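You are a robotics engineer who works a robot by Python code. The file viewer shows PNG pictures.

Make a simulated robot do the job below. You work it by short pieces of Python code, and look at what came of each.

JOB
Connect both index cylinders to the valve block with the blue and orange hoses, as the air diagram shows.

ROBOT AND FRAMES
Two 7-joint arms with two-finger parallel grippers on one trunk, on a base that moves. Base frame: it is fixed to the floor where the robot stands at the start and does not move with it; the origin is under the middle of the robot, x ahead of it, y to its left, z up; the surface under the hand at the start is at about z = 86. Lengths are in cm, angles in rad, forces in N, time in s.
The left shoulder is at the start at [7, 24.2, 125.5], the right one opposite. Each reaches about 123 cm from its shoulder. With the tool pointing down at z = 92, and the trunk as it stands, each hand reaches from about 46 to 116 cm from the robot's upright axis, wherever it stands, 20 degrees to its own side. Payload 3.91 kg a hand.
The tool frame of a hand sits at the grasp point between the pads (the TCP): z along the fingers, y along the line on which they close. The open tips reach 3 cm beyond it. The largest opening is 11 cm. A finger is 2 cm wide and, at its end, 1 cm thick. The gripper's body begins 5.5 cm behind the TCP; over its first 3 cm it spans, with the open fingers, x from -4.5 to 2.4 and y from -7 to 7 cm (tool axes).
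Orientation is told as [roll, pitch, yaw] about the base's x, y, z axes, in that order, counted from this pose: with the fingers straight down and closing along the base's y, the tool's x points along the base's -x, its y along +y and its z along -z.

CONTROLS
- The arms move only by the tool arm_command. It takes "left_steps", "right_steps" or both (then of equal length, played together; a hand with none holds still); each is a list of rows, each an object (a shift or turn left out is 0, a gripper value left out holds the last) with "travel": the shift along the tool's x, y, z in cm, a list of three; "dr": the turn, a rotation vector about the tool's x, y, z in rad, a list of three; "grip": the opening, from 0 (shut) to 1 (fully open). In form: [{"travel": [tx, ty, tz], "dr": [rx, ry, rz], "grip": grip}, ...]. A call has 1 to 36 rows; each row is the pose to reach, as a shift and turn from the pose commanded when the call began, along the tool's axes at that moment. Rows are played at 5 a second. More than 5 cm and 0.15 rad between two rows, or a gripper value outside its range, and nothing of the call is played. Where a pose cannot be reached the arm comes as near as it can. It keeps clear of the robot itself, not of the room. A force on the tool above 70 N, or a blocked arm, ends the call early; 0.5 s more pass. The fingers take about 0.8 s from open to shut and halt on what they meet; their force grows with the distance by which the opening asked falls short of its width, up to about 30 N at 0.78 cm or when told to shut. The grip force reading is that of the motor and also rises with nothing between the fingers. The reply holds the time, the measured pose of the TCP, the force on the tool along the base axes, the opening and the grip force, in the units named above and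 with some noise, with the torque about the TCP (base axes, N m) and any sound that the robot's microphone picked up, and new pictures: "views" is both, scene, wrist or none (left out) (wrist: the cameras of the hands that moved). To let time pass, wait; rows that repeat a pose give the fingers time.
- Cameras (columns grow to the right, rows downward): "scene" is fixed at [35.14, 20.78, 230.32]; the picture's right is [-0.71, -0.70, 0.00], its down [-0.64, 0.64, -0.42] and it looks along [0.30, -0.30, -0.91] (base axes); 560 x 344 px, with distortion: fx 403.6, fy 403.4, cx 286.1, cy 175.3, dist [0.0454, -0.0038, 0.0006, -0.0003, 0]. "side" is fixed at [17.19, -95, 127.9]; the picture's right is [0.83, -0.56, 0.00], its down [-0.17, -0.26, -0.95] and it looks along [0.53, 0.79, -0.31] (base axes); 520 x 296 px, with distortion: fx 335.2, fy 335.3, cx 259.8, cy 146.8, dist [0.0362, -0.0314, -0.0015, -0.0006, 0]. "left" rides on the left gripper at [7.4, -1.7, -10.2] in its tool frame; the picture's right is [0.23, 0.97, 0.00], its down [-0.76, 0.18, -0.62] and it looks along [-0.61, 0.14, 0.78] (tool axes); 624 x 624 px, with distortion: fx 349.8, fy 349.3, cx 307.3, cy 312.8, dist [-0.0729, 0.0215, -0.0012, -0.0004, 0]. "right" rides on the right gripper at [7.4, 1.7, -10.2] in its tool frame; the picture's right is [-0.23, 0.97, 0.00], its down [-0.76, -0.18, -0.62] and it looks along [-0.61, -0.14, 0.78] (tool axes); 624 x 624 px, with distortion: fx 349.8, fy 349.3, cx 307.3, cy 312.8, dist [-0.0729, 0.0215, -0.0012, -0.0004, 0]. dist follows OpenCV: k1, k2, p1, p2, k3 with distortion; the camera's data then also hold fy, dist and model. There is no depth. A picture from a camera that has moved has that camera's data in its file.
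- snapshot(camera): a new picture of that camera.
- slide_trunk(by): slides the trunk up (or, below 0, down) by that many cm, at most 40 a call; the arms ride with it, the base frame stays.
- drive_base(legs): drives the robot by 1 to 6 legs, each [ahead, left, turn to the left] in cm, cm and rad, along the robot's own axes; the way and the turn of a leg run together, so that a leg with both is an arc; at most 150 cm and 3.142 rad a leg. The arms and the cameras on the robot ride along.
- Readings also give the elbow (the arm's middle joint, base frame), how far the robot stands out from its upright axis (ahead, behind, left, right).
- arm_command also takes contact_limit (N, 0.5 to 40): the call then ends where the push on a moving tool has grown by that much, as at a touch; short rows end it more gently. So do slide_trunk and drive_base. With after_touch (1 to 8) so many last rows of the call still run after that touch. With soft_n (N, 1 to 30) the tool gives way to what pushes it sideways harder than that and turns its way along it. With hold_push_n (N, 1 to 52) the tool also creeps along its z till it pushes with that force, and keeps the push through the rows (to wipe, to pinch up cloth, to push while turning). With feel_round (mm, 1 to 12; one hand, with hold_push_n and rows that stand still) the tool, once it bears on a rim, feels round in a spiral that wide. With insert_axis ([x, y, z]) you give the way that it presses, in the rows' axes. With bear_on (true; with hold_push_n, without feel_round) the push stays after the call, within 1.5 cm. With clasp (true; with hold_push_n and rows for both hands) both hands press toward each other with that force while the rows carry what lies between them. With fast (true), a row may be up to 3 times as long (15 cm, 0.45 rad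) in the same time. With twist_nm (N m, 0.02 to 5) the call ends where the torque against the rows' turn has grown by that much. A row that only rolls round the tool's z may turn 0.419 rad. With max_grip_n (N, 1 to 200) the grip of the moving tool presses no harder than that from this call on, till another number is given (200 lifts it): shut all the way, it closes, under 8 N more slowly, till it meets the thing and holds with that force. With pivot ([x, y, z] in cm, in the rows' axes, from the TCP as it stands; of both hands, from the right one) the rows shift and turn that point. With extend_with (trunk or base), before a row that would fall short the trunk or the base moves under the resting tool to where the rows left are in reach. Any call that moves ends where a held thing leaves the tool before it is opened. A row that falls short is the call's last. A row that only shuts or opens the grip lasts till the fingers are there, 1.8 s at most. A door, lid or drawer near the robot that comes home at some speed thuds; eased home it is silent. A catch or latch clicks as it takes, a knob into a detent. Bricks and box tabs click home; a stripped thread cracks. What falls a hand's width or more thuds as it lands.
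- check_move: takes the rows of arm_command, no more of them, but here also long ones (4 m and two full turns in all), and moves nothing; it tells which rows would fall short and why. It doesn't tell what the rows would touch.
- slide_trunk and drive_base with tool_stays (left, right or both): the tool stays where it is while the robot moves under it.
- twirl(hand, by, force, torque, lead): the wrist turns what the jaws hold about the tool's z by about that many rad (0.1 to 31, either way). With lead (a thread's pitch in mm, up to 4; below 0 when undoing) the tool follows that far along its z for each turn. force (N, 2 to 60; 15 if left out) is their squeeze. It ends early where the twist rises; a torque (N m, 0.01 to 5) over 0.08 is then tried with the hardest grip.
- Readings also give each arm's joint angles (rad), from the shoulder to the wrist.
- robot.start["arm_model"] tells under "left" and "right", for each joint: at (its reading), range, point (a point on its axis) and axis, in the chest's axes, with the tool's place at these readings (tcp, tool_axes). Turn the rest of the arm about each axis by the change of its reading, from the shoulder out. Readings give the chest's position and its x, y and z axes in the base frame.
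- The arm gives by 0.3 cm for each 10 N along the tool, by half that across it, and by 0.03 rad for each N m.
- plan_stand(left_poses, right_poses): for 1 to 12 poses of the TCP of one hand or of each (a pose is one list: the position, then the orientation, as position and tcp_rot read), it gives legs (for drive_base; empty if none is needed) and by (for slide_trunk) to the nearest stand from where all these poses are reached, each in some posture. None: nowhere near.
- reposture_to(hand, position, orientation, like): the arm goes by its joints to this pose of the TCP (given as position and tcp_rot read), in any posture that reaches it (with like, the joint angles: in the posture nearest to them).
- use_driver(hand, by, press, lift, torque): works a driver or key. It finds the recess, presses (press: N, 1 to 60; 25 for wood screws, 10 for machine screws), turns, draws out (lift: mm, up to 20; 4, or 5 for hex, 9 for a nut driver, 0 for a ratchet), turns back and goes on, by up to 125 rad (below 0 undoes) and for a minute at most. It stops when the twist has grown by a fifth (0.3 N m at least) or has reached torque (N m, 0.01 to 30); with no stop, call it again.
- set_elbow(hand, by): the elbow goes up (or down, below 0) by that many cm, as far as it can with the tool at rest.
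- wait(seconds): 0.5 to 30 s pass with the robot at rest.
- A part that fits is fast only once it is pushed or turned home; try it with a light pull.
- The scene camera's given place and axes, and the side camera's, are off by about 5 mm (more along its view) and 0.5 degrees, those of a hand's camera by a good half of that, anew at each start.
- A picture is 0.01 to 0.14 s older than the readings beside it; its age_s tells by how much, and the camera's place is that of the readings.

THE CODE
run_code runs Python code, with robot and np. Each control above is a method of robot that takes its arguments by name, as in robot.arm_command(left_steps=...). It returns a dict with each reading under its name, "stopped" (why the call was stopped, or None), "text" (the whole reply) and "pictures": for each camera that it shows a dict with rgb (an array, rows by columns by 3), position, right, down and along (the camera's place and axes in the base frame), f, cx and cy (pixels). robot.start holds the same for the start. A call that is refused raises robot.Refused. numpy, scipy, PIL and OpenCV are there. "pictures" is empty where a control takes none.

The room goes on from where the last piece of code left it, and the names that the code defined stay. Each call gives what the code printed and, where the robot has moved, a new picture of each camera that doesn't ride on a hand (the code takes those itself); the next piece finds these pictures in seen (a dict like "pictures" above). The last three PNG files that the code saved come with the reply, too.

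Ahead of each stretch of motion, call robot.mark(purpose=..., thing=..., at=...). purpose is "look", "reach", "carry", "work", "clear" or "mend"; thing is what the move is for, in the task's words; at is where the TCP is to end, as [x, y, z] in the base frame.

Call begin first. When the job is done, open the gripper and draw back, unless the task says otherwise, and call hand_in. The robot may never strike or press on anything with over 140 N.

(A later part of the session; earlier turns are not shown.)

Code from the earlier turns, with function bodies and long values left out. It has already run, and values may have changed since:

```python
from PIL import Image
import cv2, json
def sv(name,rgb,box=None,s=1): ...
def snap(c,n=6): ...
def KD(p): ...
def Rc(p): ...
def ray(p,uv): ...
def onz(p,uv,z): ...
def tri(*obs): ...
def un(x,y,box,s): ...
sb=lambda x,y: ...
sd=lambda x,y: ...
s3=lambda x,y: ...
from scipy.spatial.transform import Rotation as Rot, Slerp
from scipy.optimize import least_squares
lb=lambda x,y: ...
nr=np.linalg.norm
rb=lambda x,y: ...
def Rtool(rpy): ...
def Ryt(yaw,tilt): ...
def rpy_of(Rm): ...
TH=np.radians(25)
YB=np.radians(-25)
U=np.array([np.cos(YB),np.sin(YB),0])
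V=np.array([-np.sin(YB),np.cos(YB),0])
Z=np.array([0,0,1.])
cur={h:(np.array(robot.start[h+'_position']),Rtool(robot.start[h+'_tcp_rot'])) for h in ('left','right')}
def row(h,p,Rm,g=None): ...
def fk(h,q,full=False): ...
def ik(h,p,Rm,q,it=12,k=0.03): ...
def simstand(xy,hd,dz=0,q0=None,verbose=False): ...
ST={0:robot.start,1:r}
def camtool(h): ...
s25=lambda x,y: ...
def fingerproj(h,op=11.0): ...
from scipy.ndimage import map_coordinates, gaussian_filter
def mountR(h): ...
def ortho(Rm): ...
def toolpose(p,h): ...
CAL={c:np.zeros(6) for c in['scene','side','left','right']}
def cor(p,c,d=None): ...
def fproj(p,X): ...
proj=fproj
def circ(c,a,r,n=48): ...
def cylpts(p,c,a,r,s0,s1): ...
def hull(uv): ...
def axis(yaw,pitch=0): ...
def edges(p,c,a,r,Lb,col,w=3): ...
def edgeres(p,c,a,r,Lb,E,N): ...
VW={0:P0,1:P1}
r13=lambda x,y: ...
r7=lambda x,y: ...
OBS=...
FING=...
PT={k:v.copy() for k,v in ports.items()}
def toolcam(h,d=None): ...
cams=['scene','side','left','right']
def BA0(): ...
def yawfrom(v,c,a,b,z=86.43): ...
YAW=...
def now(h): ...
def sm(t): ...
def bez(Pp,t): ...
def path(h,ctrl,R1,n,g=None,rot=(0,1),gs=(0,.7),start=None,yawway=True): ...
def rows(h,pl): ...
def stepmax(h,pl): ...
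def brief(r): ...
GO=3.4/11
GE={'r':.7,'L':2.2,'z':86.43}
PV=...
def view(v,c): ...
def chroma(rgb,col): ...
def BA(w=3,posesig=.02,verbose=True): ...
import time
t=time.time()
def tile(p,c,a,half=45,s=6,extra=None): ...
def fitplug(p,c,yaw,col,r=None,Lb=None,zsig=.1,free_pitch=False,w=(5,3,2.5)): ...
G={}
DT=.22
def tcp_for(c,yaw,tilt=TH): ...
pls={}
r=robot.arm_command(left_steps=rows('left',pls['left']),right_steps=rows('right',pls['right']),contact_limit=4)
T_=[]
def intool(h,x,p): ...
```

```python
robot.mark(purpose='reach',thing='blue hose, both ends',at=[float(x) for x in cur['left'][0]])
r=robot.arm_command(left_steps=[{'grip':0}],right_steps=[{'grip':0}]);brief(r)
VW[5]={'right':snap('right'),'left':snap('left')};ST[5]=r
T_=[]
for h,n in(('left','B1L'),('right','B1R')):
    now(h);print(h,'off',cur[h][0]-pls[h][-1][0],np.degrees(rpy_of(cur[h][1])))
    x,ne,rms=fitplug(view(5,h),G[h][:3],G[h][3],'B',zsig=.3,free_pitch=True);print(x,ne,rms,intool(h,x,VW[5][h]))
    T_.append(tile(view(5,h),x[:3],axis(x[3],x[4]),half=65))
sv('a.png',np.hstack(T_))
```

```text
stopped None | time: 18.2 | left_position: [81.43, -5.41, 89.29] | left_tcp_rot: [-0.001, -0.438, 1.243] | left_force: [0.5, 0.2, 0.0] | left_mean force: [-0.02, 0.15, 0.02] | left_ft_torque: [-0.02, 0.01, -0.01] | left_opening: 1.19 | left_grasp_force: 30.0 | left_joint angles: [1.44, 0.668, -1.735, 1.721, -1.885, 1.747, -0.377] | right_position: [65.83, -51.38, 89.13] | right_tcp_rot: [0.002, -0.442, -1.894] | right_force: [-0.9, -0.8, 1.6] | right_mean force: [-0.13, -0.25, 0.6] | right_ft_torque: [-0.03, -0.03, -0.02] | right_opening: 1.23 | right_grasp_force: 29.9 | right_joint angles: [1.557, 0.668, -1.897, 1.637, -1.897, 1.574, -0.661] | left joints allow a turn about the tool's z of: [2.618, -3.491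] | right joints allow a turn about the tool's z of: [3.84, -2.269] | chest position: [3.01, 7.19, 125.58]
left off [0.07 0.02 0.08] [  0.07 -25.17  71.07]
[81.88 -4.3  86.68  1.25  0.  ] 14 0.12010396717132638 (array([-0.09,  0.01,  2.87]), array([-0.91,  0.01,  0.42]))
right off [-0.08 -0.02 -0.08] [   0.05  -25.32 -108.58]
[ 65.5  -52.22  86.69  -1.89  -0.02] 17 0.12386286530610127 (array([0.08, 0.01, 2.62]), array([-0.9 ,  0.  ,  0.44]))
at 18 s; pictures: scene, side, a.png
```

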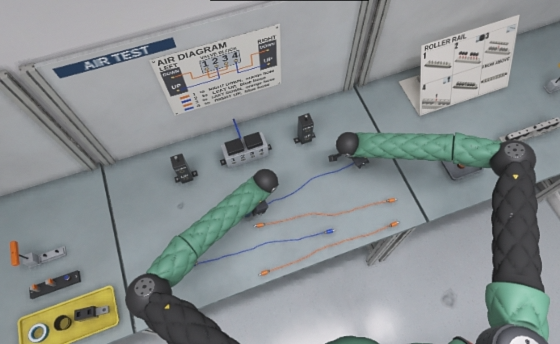

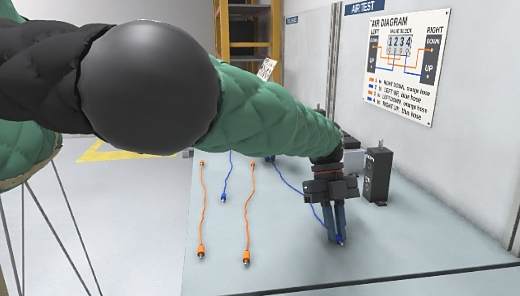

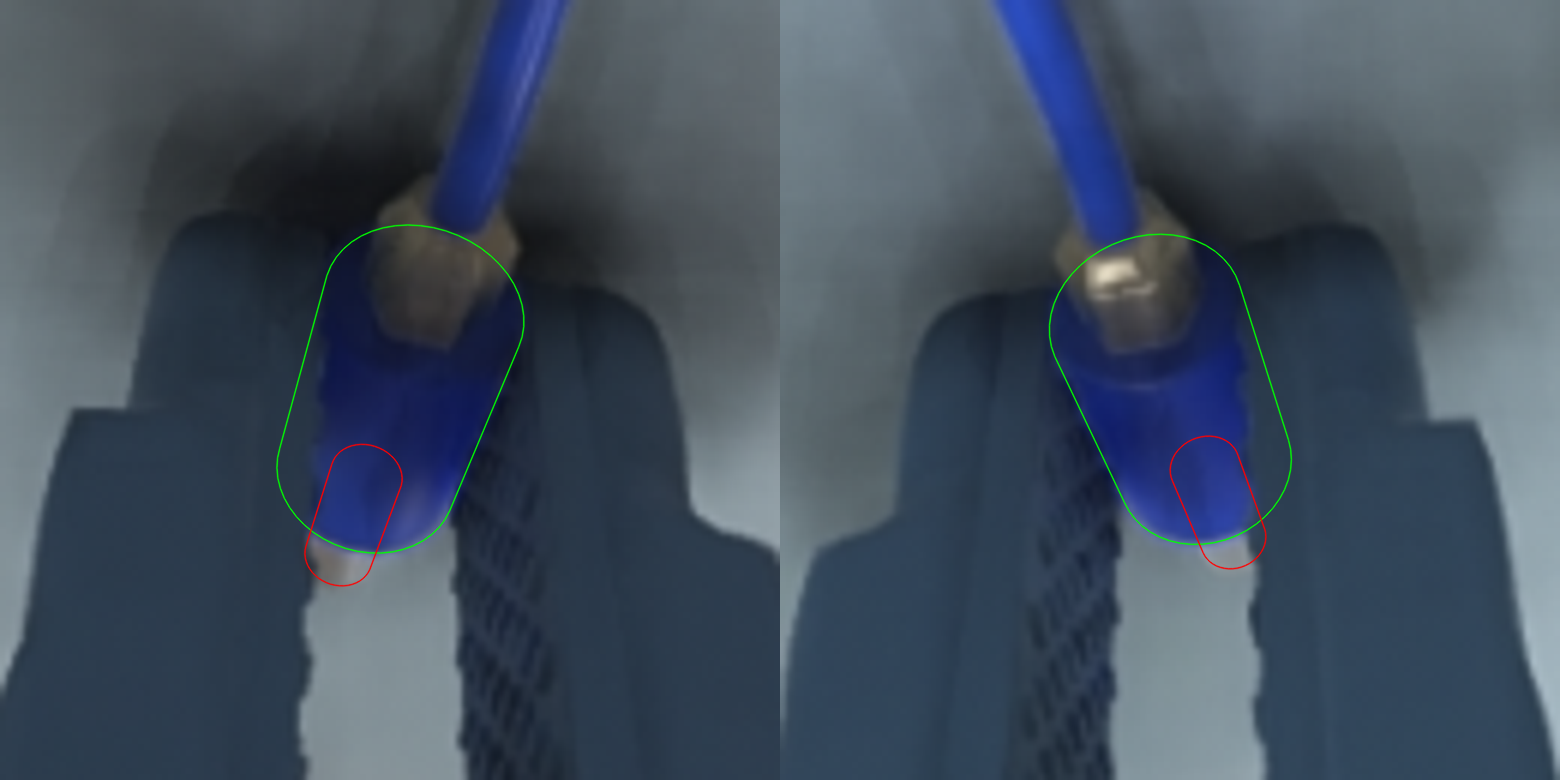

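```python
PIN={h:np.array([-.03,0,2.76]) for h in('left','right')}  # plug centre in the tool frame
HL=1.07;TIP=HL+1.2
RI=Ryt(YB,TH)
def tcp_at(h,c,Rm=None):
    Rm=RI if Rm is None else Rm;return np.array(c)-Rm@PIN[h]
SG={'left':1,'right':-1}
def carry(tp,n,gap=2.6,lat=3.3,up=1.0,lift=6,back=5,rot=(.05,.9)):
    out={}
    for h in('left','right'):
        now(h);p0=cur[h][0]
        p1=tcp_at(h,PT[tp[h]]-(TIP+gap)*U+SG[h]*lat*V+up*Z)
        out[h]=path(h,[p0+lift*Z-SG[h]*1.0*V,p1-back*U+3*Z+SG[h]*2*V,p1],RI,n,rot=rot)
    return out
body=np.array([[x,y,z] for x in(-4.5,2.4) for y in(-7,7) for z in(-5.5,-8.5)]+[[9.5,y,z] for y in(-4,4) for z in(-8,-13)])
def audit(pls):
    for i,(a,b) in enumerate(zip(pls['left'],pls['right'])):
        A=a[0]+body@a[1].T;B=b[0]+body@b[1].T
        ca=a[0]+a[1]@PIN['left'];cb=b[0]+b[1]@PIN['right']
        print(i,'L',np.array([ca@U,ca@V,ca[2]]),'R',np.array([cb@U,cb@V,cb[2]]),'sep %.1f'%nr(ca-cb),'umax %.1f %.1f'%((A@U).max(),(B@U).max()),'gap %.1f'%((A@V).min()-(B@V).max()),'zmin %.1f'%min(A[:,2].min(),B[:,2].min()))
    print(stepmax('left',pls['left']),stepmax('right',pls['right']))
def play(pls,**k):
    kw={h+'_steps':rows(h,pls[h]) for h in pls}
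    r=robot.arm_command(**kw,**k);return r
def check(pls):
    t=robot.check_move(**{h+'_steps':rows(h,pls[h]) for h in pls})['text'];print(t);return 'every row' in t
tp={'left':'4','right':'RU'}
pls=carry(tp,20);audit(pls);assert check(pls)
robot.mark(purpose='carry',thing='blue hose to port 4 and RIGHT UP',at=[float(x) for x in pls['left'][-1][0]])
r=play(pls);brief(r)
VW[6]={'right':snap('right'),'left':snap('left')};ST[6]=r
for h in('left','right'): now(h);print(h,'off',cur[h][0]-pls[h][-1][0],np.degrees(rpy_of(cur[h][1])))
sv('a.png',VW[6]['left']['rgb'],(0,0,624,400),s=2.5)
sv('b.png',VW[6]['right']['rgb'],(0,0,624,400),s=2.5)
```

```text
0 L [76.07 30.53 87.19] R [ 81.45 -19.72  87.04] sep 50.5 umax 83.8 88.5 gap 18.9 zmin 92.7
1 L [76.2  30.4  87.73] R [ 81.54 -19.54  87.58] sep 50.2 umax 83.5 88.5 gap 18.6 zmin 93.2
2 L [76.45 30.2  88.35] R [ 81.69 -19.26  88.2 ] sep 49.7 umax 83.5 88.6 gap 18.2 zmin 93.9
3 L [76.82 29.9  89.01] R [ 81.9  -18.83  88.86] sep 49.0 umax 83.8 88.7 gap 17.2 zmin 94.5
4 L [77.35 29.51 89.66] R [ 82.19 -18.24  89.53] sep 48.0 umax 84.3 88.9 gap 16.2 zmin 95.2
5 L [78.03 29.01 90.29] R [ 82.56 -17.49  90.16] sep 46.7 umax 84.9 89.0 gap 15.2 zmin 95.8
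6 L [78.88 28.4  90.85] R [ 83.01 -16.59  90.73] sep 45.2 umax 85.5 89.2 gap 14.4 zmin 96.4
7 L [79.86 27.7  91.34] R [ 83.55 -15.54  91.23] sep 43.4 umax 86.1 89.3 gap 13.7 zmin 96.9
8 L [80.97 26.93 91.72] R [ 84.16 -14.39  91.62] sep 41.4 umax 86.8 89.5 gap 13.2 zmin 97.3
9 L [82.16 26.11 91.99] R [ 84.84 -13.18  91.91] sep 39.4 umax 87.5 89.6 gap 13.0 zmin 97.6
10 L [83.41 25.26 92.15] R [ 85.57 -11.95  92.08] sep 37.3 umax 88.1 89.8 gap 13.1 zmin 97.8
11 L [84.66 24.41 92.2 ] R [ 86.34 -10.74  92.14] sep 35.2 umax 88.7 90.0 gap 13.4 zmin 97.8
12 L [85.88 23.6  92.15] R [87.12 -9.6  92.1 ] sep 33.2 umax 89.3 90.1 gap 14.1 zmin 97.8
13 L [87.04 22.85 92.  ] R [87.9  -8.57 91.97] sep 31.4 umax 89.7 90.3 gap 14.0 zmin 97.7
14 L [88.09 22.17 91.79] R [88.66 -7.68 91.76] sep 29.9 umax 90.1 90.5 gap 13.3 zmin 97.5
15 L [89.03 21.59 91.53] R [89.38 -6.93 91.5 ] sep 28.5 umax 90.5 90.7 gap 12.9 zmin 97.2
16 L [89.83 21.11 91.24] R [90.03 -6.35 91.22] sep 27.5 umax 90.8 90.9 gap 12.7 zmin 96.9
17 L [90.49 20.74 90.95] R [90.6  -5.92 90.93] sep 26.7 umax 91.1 91.2 gap 12.7 zmin 96.7
18 L [91.01 20.51 90.69] R [91.08 -5.66 90.67] sep 26.2 umax 91.6 91.6 gap 12.2 zmin 96.4
19 L [91.38 20.36 90.48] R [91.45 -5.5  90.46] sep 25.9 umax 91.9 92.0 gap 11.9 zmin 96.2
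(np.float64(1.38041129814144), np.float64(0.1232412159414089)) (np.float64(1.319493243150313), np.float64(0.1071535122938227))
every row is in reach
stopped None | time: 22.6 | left_position: [90.44, -19.46, 93.07] | left_tcp_rot: [-0.007, -0.439, -0.43] | left_force: [-0.6, 0.3, -0.4] | left_ft_torque: [0.0, -0.01, 0.04] | left_opening: 1.19 | left_grasp_force: 30.1 | left_joint angles: [1.536, 0.606, -1.794, 1.606, -2.033, 1.112, -1.976] | right_position: [79.59, -43.24, 93.11] | right_tcp_rot: [0.004, -0.437, -0.443] | right_force: [-0.2, -0.3, -0.5] | right_ft_torque: [-0.02, -0.03, -0.02] | right_opening: 1.23 | right_grasp_force: 29.7 | right_joint angles: [1.613, 0.583, -1.906, 1.593, -1.976, 1.045, -1.96] | left joints allow a turn about the tool's z of: [1.047, -5.585] | right joints allow a turn about the tool's z of: [5.585, -1.047] | chest position: [3.02, 7.27, 125.74]
left off [0.11 0.1  0.14] [ -0.34 -25.23 -24.65]
right off [ 0.08 -0.22  0.05] [  0.1  -25.02 -25.25]
at 23 s; pictures: scene, side, a.png, b.png
```

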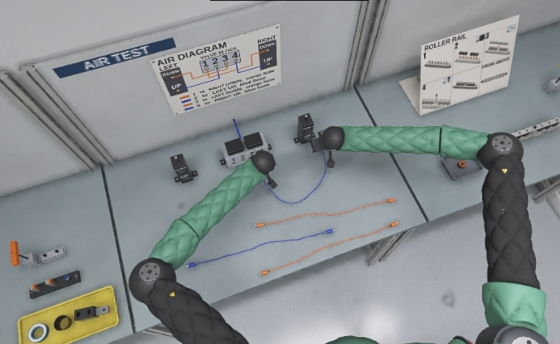

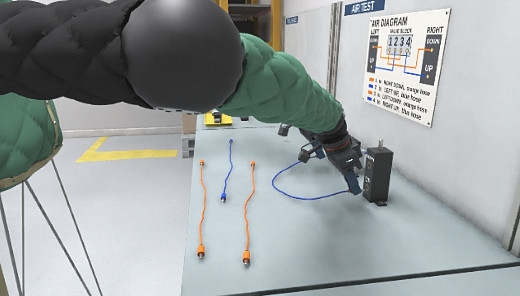

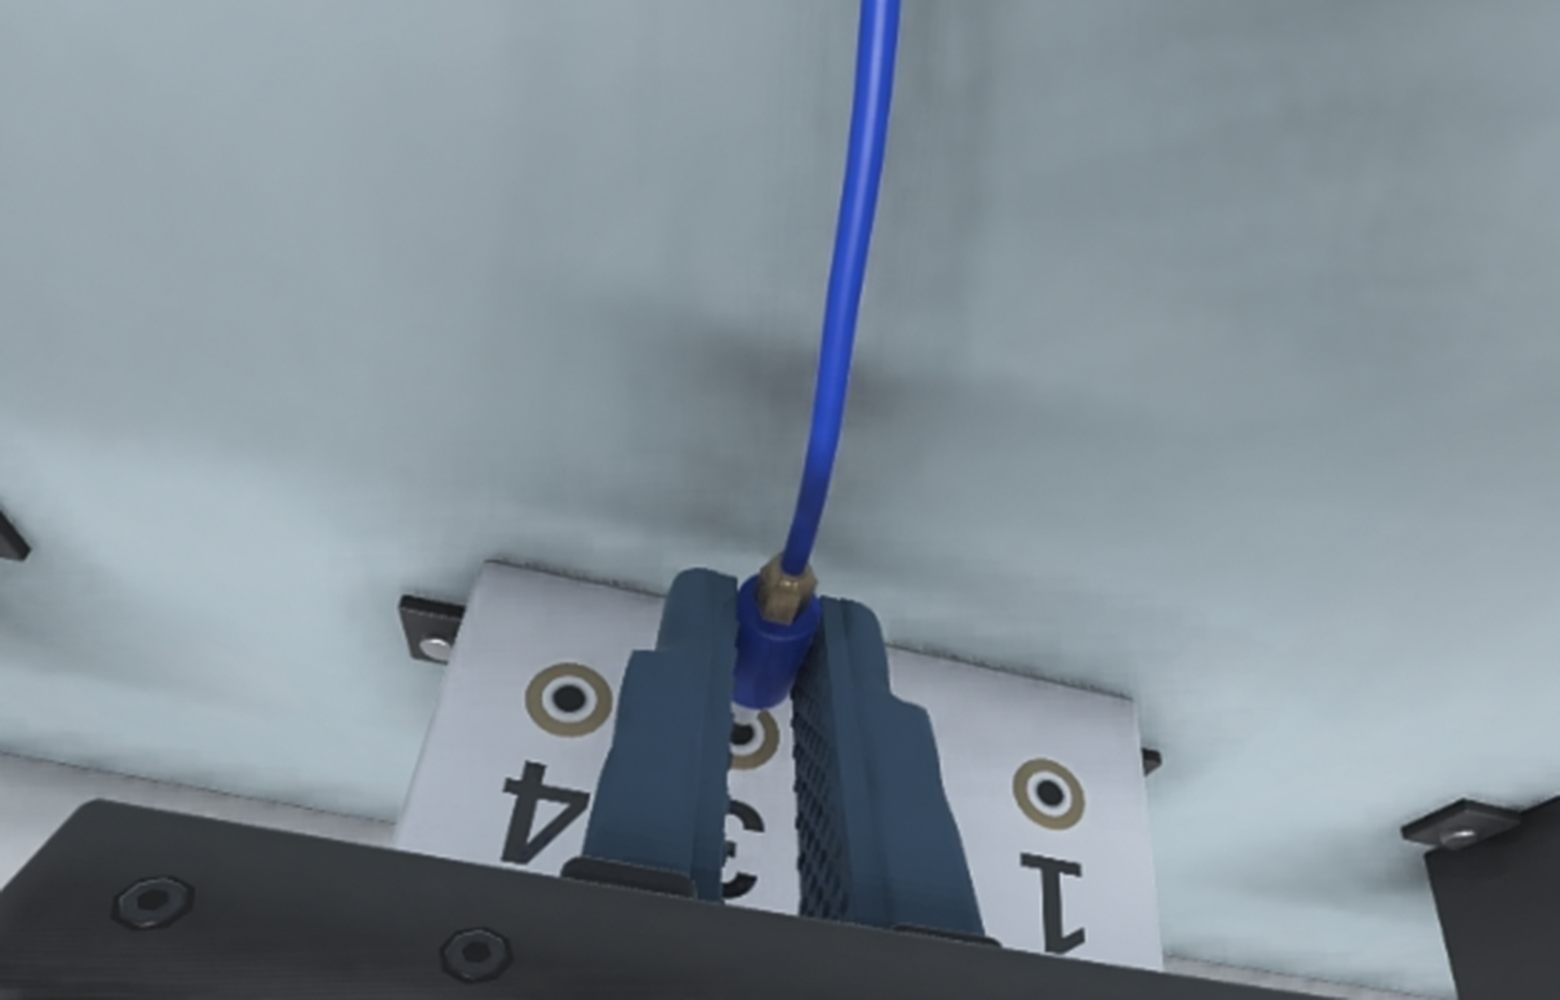

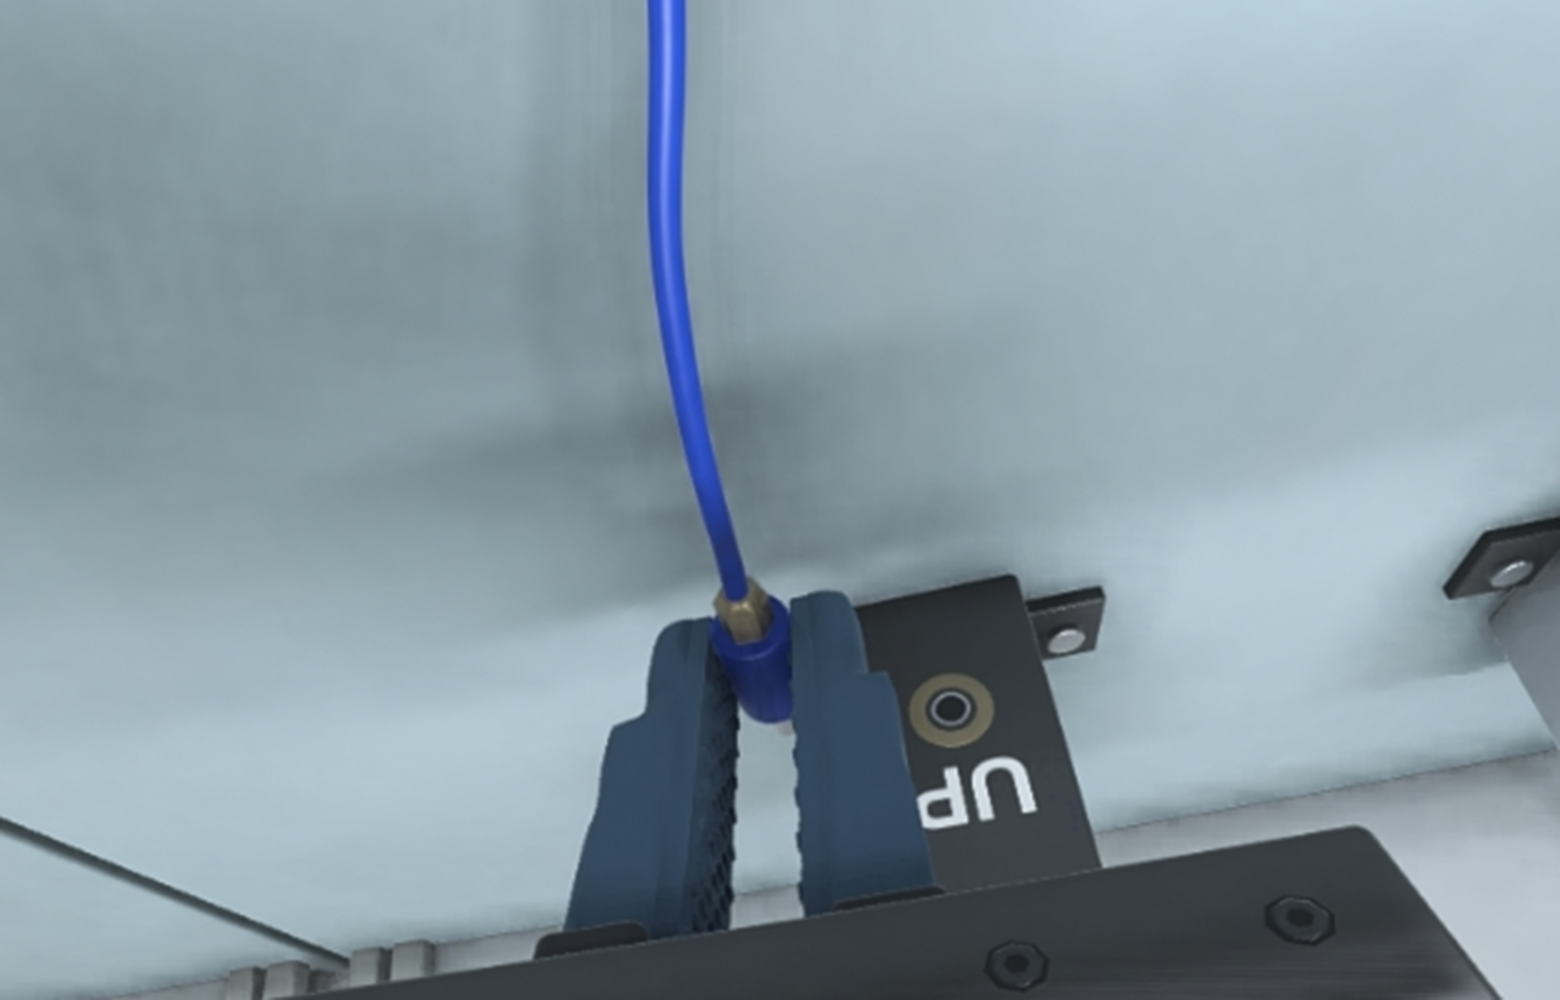

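```python
def onu(p,uv,u):
    o,d=ray(p,uv);return o+d*(u-o@U)/(d@U)
def rect(p,c,half=3,res=.02,hv=None):
    hv=hv or half
    a=np.arange(-hv,hv,res);b=np.arange(-half,half,res);A,B=np.meshgrid(a,b)
    X=c-A.reshape(-1,1)*V-B.reshape(-1,1)*Z
    uv=proj(p,X).astype(np.float32)
    return np.clip(cv2.remap(np.asarray(p['rgb'],np.float32),uv[:,0].reshape(A.shape),uv[:,1].reshape(A.shape),cv2.INTER_CUBIC),0,255)
def ringfit(p,c,r0=.95,fixr=None,w=.3):
    """outer edge of the brass ring, on the plane u = c.u"""
    rgb=np.asarray(p['rgb'],float);ch=rgb[...,0]-rgb[...,2];lum=rgb.mean(2)
    x=np.array([0,0,r0]);
    for ww in (w,.15,.12):
        E=[];t=np.arange(-ww,ww,.005)
        for a in np.linspace(0,2*np.pi,72,endpoint=False):
            d=np.array([np.cos(a),np.sin(a)]);q=x[:2]+np.outer(x[2]+t,d)
            uv=proj(p,c+np.outer(q[:,0],V)+np.outer(q[:,1],Z))
            v=map_coordinates(ch,[uv[:,1],uv[:,0]],order=1)
            i0=np.argmax(v[:len(t)*2//3]);hi=v[i0];lo=v[-1]
            if hi<10 or hi-lo<14 or lo<-24 or lo>10: continue
            k=i0+np.argmax(v[i0:]<(hi+lo)/2);E.append(q[k])
        E=np.array(E)
        if len(E)<8: return None
        s=least_squares(lambda x:np.r_[(nr(E-x[:2],axis=1)-x[2])/.01,0 if fixr is None else (x[2]-fixr)/.001],x,loss='soft_l1');x=s.x
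    X=c+x[0]*V+x[1]*Z
    return X,x[2],len(E),np.std(s.fun[:-1])*.01
RF={}
for h,n,uv in(('left','4',(569,699)),('left','3',(741,734)),('left','1',(1049,793)),('right','RU',(951,709))):
    p=view(6,h);c=onu(p,s25(*uv),96.3);f=ringfit(p,c);RF[n]=f
    print(n,'pred px',proj(p,PT[n])[0],'seen',proj(p,f[0])[0],'v,z',f[0]@V,f[0][2],f[1:], 'click',c@V,c[2])
for h,pts in(('left',[(487,561),(660,597),(890,645),(1133,699)]),('right',[(860,607),(1013,574)])):
    for q in pts:
        X=onu(view(6,h),s25(*q),96.3);print(h,'foot v,z',X@V,X[2])
for h in('left','right'):
    a=VW[5][h]['rgb'][215:305,270:340];b=VW[6][h]['rgb'][215:305,270:340]
    sv('a.png' if h=='left' else 'b.png',np.hstack([255*(a/255)**.7,255*(b/255)**.7]),s=10)
sv('c.png',np.vstack([rect(view(6,'left'),PT['3']+1.9*V,4,.012,9)[200:],rect(view(6,'right'),PT['RU'],4,.012,9)[200:]]))
```

```text
4 pred px [227.73 277.63] seen [227.33 279.4 ] v,z 17.05749583569604 89.5633316497495 (np.float64(0.9199812499374221), 70, np.float64(0.00379965906137716)) click 17.054698292943172 89.55737559388704
3 pred px [296.57 290.1 ] seen [294.57 292.5 ] v,z 20.773821724134798 89.5616941163554 (np.float64(0.9342759101194098), 27, np.float64(0.004283125094357712)) click 20.864178605877267 89.59285093702071
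1 pred px [424.56 316.6 ] seen [419.18 317.14] v,z 28.28938001062151 89.57010674182116 (np.float64(0.9208609195278067), 72, np.float64(0.003375180626032777)) click 28.297849133784307 89.55244551633713
RU pred px [381.3  282.73] seen [379.89 283.42] v,z -2.287227553866003 89.49635795668077 (np.float64(0.9436376870441276), 72, np.float64(0.004915009819219502)) click -2.2743405153637832 89.49134160275102
left foot v,z 14.509774004384449 86.36868604428028
left foot v,z 18.540660012960604 86.35774815175816
left foot v,z 24.22040727904619 86.30746967846206
left foot v,z 30.865206266712534 86.30062570492406
right foot v,z -3.8433772297824698 86.21697166999817
right foot v,z -0.13252901374630763 86.17688012840317
at 23 s; pictures: a.png, b.png, c.png
```

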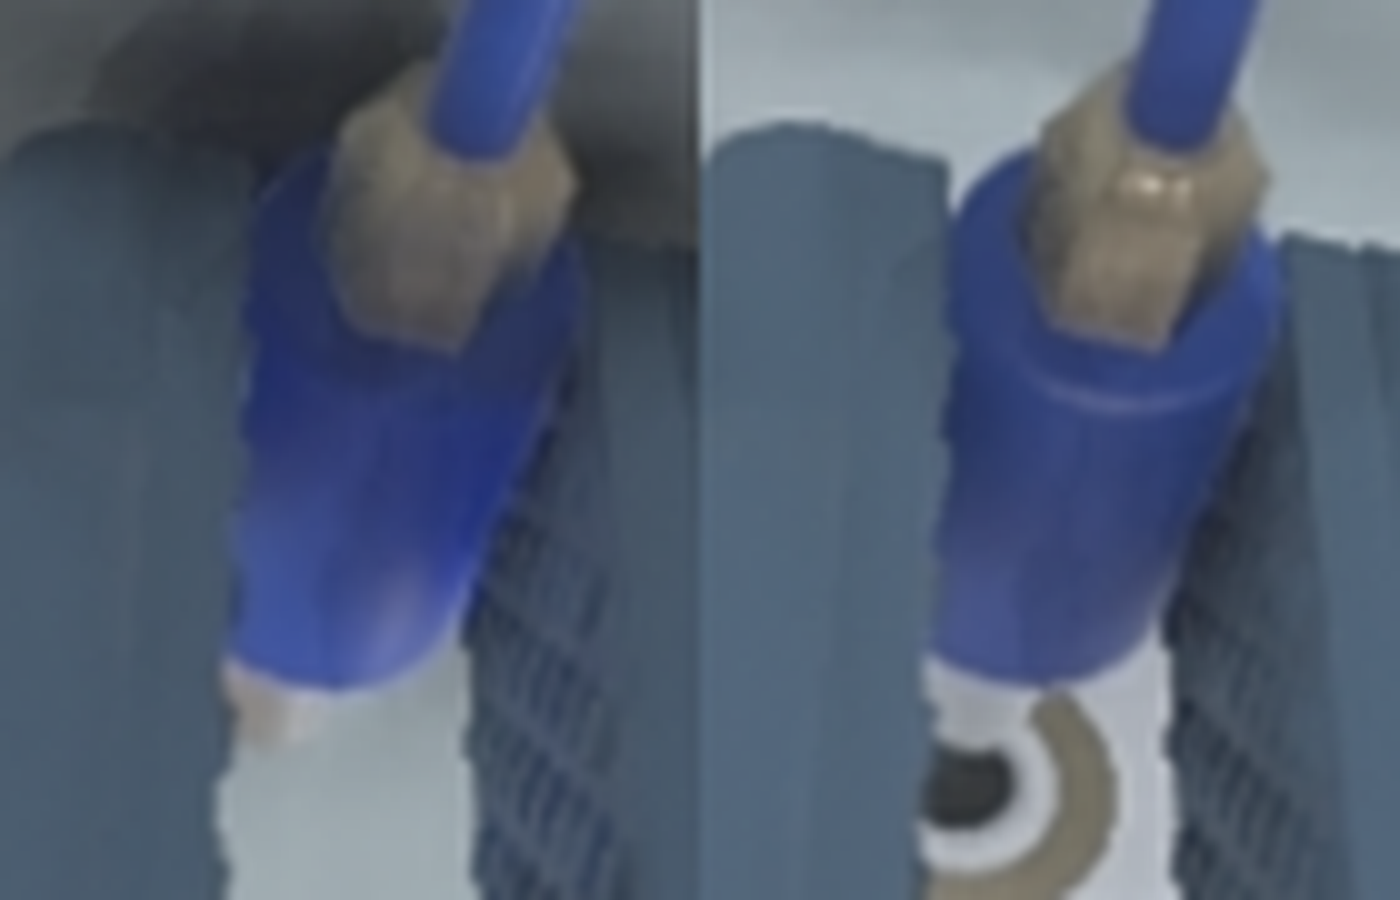

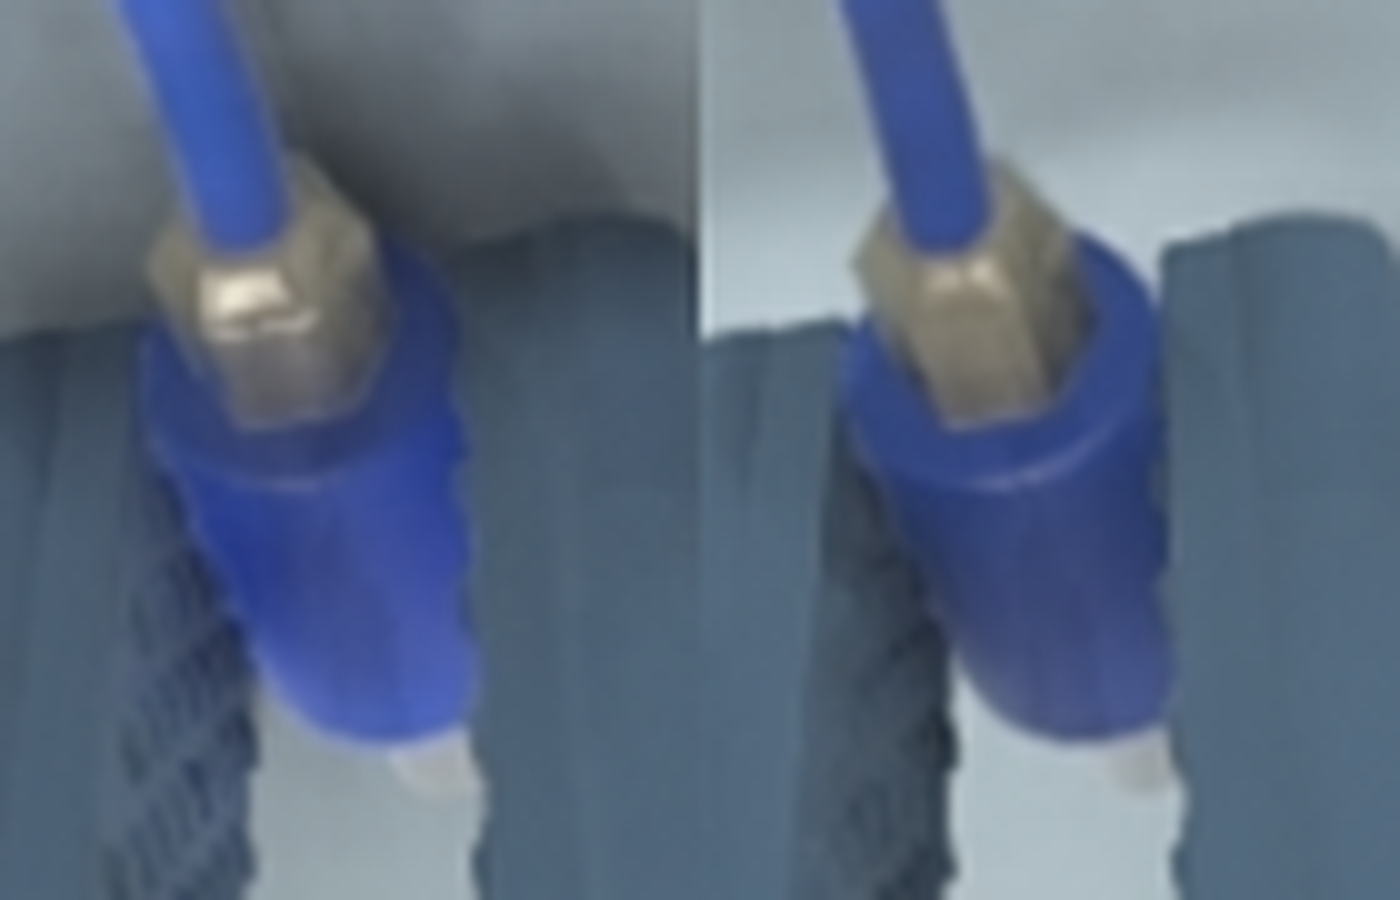

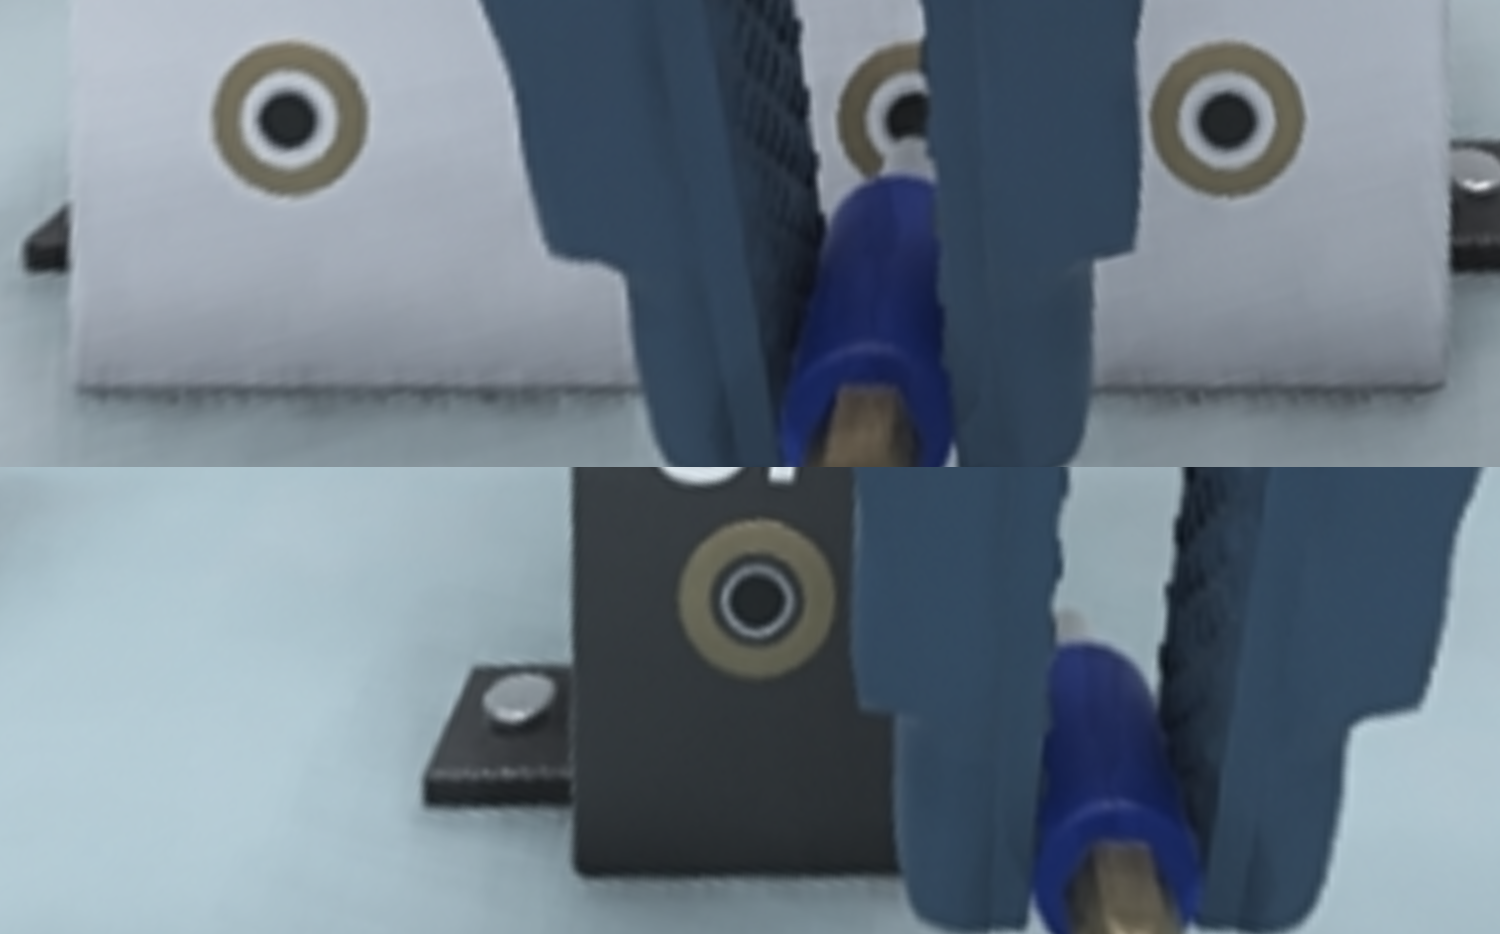

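```python
NUP=np.array([-np.sin(TH),0,-np.cos(TH)]);AX0=np.array([-np.cos(TH),0,np.sin(TH)])
def fit_inhand(raw,h,col,hprior,hs=.04,show=True):
    p=cor(raw,h);t,Rm=toolpose(raw,h);r_=GE['r'];Lb=GE['L']
    def pose(x): return t+Rm@x[:3],Rm@Rot.from_rotvec([0,x[3],0]).apply(AX0)
    x=np.r_[PIN[h],0.]
    tc=toolcam(h)
    # mask of what the near finger hides
    sy=-1 if h=='left' else 1
    fing=hull(proj(tc,np.array([[xx,sy*yy,zz] for xx in(-1,1) for yy in(.52,1.6) for zz in(-2,3)]))).astype(np.float32)
    for ww in (4,3,2.5):
        c,a=pose(x);q=dict(p);q['rgb']=p['rgb']*1.0
        ch=chroma(q['rgb'],col);uv=proj(p,c)[0].astype(int);lev=np.percentile(ch[uv[1]-8:uv[1]+8,uv[0]-8:uv[0]+8],70)
        q['rgb']=q['rgb']*max(1,85/lev)
        E,N=edges2(q,c,a,r_,Lb,col,ww)
        k=np.array([cv2.pointPolygonTest(fing,(float(e[0]),float(e[1])),True)<-1 for e in E]);E=E[k];N=N[k]
        f=lambda x:np.r_[edgeres(p,*pose(x),r_,Lb,E,N)/.5,(x[:3]@NUP-hprior)/hs,x[1]/.03,x[3]/.02]
        s=least_squares(f,x,loss='soft_l1');x=s.x
    c,a=pose(x)
    im=tile(dict(p,rgb=255*(p['rgb']/255)**.7),c,a,half=42,s=9)
    uv=proj(p,c)[0];o=np.array([int(uv[0])-42,int(uv[1])-42])
    for e in E: cv2.circle(im,tuple(np.round((e-o+.5)*9-.5).astype(int).tolist()),2,(255,255,0),-1)
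    print(h,'plug in tool',x[:3],'h %.2f'%(x[:3]@NUP),'pitch %.1f'%np.degrees(x[3]),len(E),'rms %.2f'%(np.sqrt(np.mean(s.fun[:-3]**2))*.5))
    return x[:3],Rot.from_rotvec([0,x[3],0]).apply(AX0),im
def edges2(p,c,a,r,Lb,col,w=3):
    H=hull(cylpts(p,c,a,r,-Lb/2,Lb/2));ch=chroma(p['rgb'],col);ce=H.mean(0)
    Hc=np.vstack([H,H[:1]]);sl=np.r_[0,np.cumsum(nr(np.diff(Hc,axis=0),axis=1))]
    s=np.linspace(0,sl[-1],110,endpoint=False)
    f=lambda s:np.c_[np.interp(s%sl[-1],sl,Hc[:,0]),np.interp(s%sl[-1],sl,Hc[:,1])]
    pts=f(s);tg=f(s+.4)-f(s-.4);N=np.c_[tg[:,1],-tg[:,0]];N/=nr(N,axis=1)[:,None];N*=np.sign(((pts-ce)*N).sum(1))[:,None]
    ex=hull(cylpts(p,c,a,.5,-Lb/2-.9,-Lb/2)).astype(np.float32)
    E=[];NN=[];t=np.arange(-w,w+.01,.1)
    for q,nn in zip(pts,N):
        if cv2.pointPolygonTest(ex,(float(q[0]),float(q[1])),True)>-1: continue
        xy=q+np.outer(t,nn);v=map_coordinates(ch,[xy[:,1],xy[:,0]],order=1)
        i0=np.argmax(v[:len(t)*2//3]);hi=v[i0];lo=v[i0:].min()
        if hi<45 or hi-lo<35: continue
        g=-np.gradient(v);g[:i0]=0;g=np.clip(g-.3*g.max(),0,None)
        E.append(q+nn*(g@t)/g.sum());NN.append(nn)
    return np.array(E).reshape(-1,2),np.array(NN).reshape(-1,2)
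GE['pr']=.25
AXI={};T_=[]
for h,hp in(('left',-2.52),('right',-2.43)):
    PIN[h],AXI[h],im=fit_inhand(VW[6][h],h,'B',hp);T_.append(im)
sv('a.png',np.hstack(T_))
RR0=.948
def port_by_ring(p,c,r0=RR0):
    for i in range(2):
        X,rr,ne,sd_=ringfit(p,c);c=p['position']+(X-p['position'])*r0/rr
    return c,ne,sd_
PM={}
for h,n in(('left','1'),('left','4'),('right','RU')):
    PM[n],ne,sd_=port_by_ring(view(6,h),RF[n][0]);print(n,np.array([PM[n]@U,PM[n]@V,PM[n][2]]),ne,sd_)
print('pitch',nr(PM['1']-PM['4']))
```

```text
left plug in tool [-0.02 -0.02  2.8 ] h -2.53 pitch -1.8 42 rms 0.14
right plug in tool [0.1  0.03 2.64] h -2.43 pitch -0.2 37 rms 0.18
1 [96.79 28.57 89.28] 72 0.0034302642165768777
4 [96.8  17.01 89.27] 72 0.0036268121323744084
RU [96.38 -2.28 89.45] 72 0.005011589756915351
pitch 11.564246325784993
at 23 s; pictures: a.png
```

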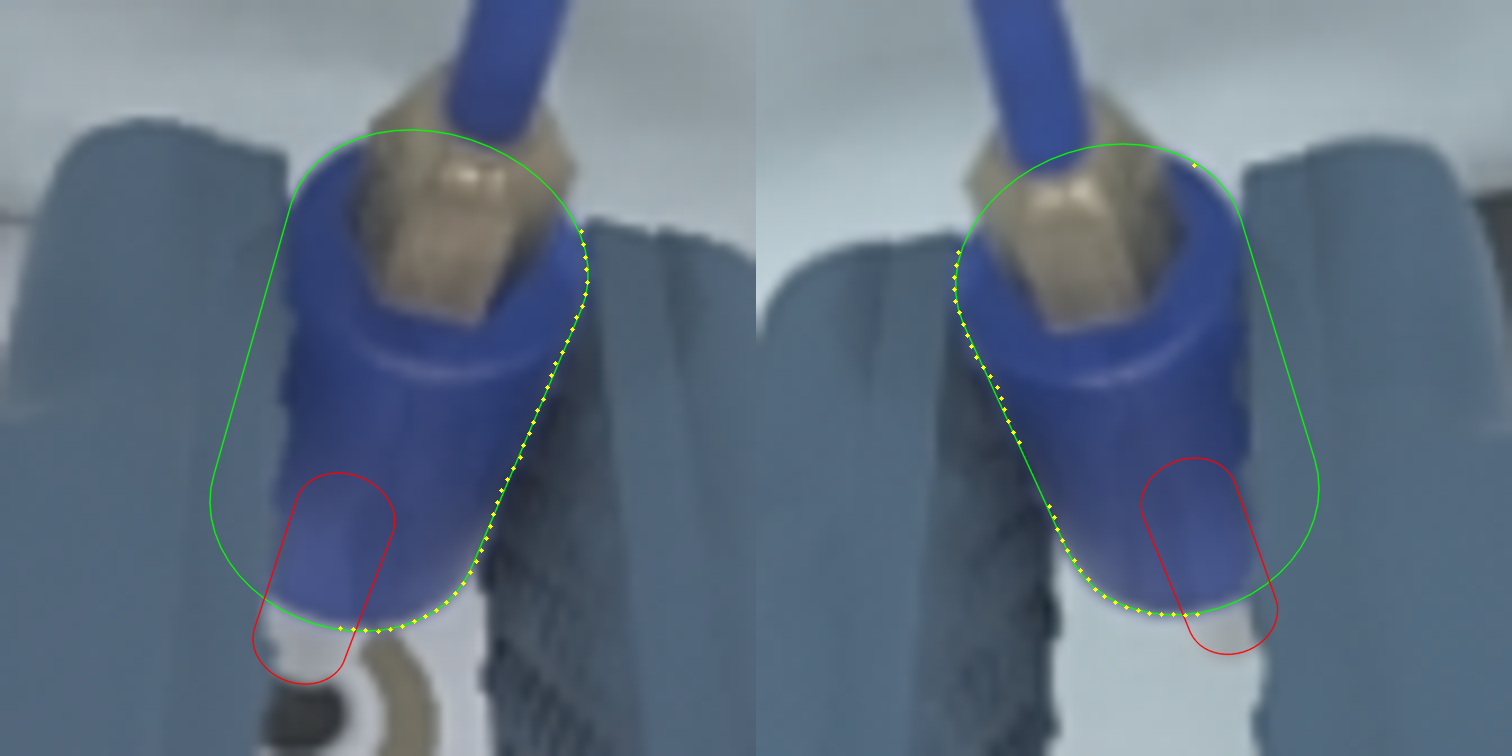

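```python
TIP=GE['L']/2+1.2
TT={}
def tip_in_tool(h):
    t=PIN[h]+AXI[h]*TIP;tc=toolcam(h);o=tc['position']
    # same line of sight, at the height of a level plug
    hh=PIN[h]@NUP;return o+(t-o)*(hh-o@NUP)/((t-o)@NUP)
for h in('left','right'): TT[h]=tip_in_tool(h);print(h,TT[h],PIN[h]+AXI[h]*TIP)
def align(tgt,v,gap=.6,n=7):
    out={}
    for h in tgt:
        cur[h]=toolpose(VW[v][h],h);p0=cur[h][0]
        p1=tgt[h]-gap*U-RI@TT[h]
        out[h]=path(h,[p1-1.3*U,p1],RI,n)
    return out
pls=align({'left':PM['4'],'right':PM['RU']},6);audit(pls)
robot.mark(purpose='carry',thing='blue hose to port 4 and RIGHT UP',at=[float(x) for x in pls['left'][-1][0]])
r=play(pls);brief(r)
VW[7]={'right':snap('right'),'left':snap('left')};ST[7]=r
for h in('left','right'): now(h);print(h,'off',cur[h][0]-pls[h][-1][0],np.degrees(rpy_of(cur[h][1])))
def portview(v,h,P_,half=70,s=6):
    p=view(v,h);t,Rm=toolpose(VW[v][h],h);tip=t+Rm@TT[h];a=Rm@AX0
    p=dict(p,rgb=255*(p['rgb']/255)**.75)
    return tile(p,tip-a*TIP,a,half=half,s=s,extra=[circ(P_,U,RR0),circ(P_,U,.35)])
sv('a.png',np.hstack([portview(7,'left',PM['4']),portview(7,'right',PM['RU'])]))
sv('b.png',np.hstack([VW[7]['left']['rgb'][100:420],VW[7]['right']['rgb'][100:420]]),s=1.5)
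```

```text
left [-2.15 -0.01  3.79] [-2.08 -0.02  3.68]
right [-1.94  0.02  3.59] [-1.93  0.03  3.58]
0 L [91.66 19.87 90.36] R [91.6  -5.06 90.37] sep 24.9 umax 92.2 92.3 gap 11.0 zmin 96.0
1 L [91.98 19.03 90.04] R [91.85 -4.26 90.11] sep 23.3 umax 92.5 92.6 gap 9.3 zmin 95.7
2 L [92.39 18.21 89.73] R [92.18 -3.46 89.84] sep 21.7 umax 92.9 92.9 gap 7.7 zmin 95.5
3 L [92.83 17.57 89.49] R [92.56 -2.84 89.64] sep 20.4 umax 93.4 93.3 gap 6.5 zmin 95.2
4 L [93.26 17.18 89.34] R [92.96 -2.46 89.51] sep 19.6 umax 93.8 93.7 gap 5.7 zmin 95.1
5 L [93.62 17.02 89.28] R [93.31 -2.31 89.46] sep 19.3 umax 94.2 94.0 gap 5.4 zmin 95.0
6 L [93.86 16.99 89.27] R [93.54 -2.28 89.45] sep 19.3 umax 94.4 94.3 gap 5.3 zmin 95.0
(np.float64(0.9718843790022754), np.float64(0.0013478829074676161)) (np.float64(0.9025920036658419), np.float64(0.0007121538459456418))
stopped None | time: 24.4 | left_position: [90.97, -23.8, 91.85] | left_tcp_rot: [-0.008, -0.437, -0.435] | left_force: [0.1, -0.7, -0.1] | left_ft_torque: [0.02, -0.01, 0.01] | left_opening: 1.19 | left_grasp_force: 30.0 | left_joint angles: [1.517, 0.525, -1.787, 1.513, -2.025, 1.101, -1.991] | right_position: [82.83, -41.16, 92.11] | right_tcp_rot: [0.004, -0.434, -0.437] | right_force: [0.6, 0.1, -0.5] | right_ft_torque: [-0.01, -0.02, 0.03] | right_opening: 1.23 | right_grasp_force: 30.2 | right_joint angles: [1.59, 0.511, -1.895, 1.513, -1.963, 1.04, -1.974] | left joints allow a turn about the tool's z of: [1.047, -5.585] | right joints allow a turn about the tool's z of: [5.585, -1.047] | chest position: [3.04, 7.25, 125.74]
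left off [-0.1   0.01  0.06] [ -0.3  -25.27 -25.09]
right off [0.   0.09 0.19] [  0.19 -24.94 -25.04]
at 24 s; pictures: scene, side, a.png, b.png
```

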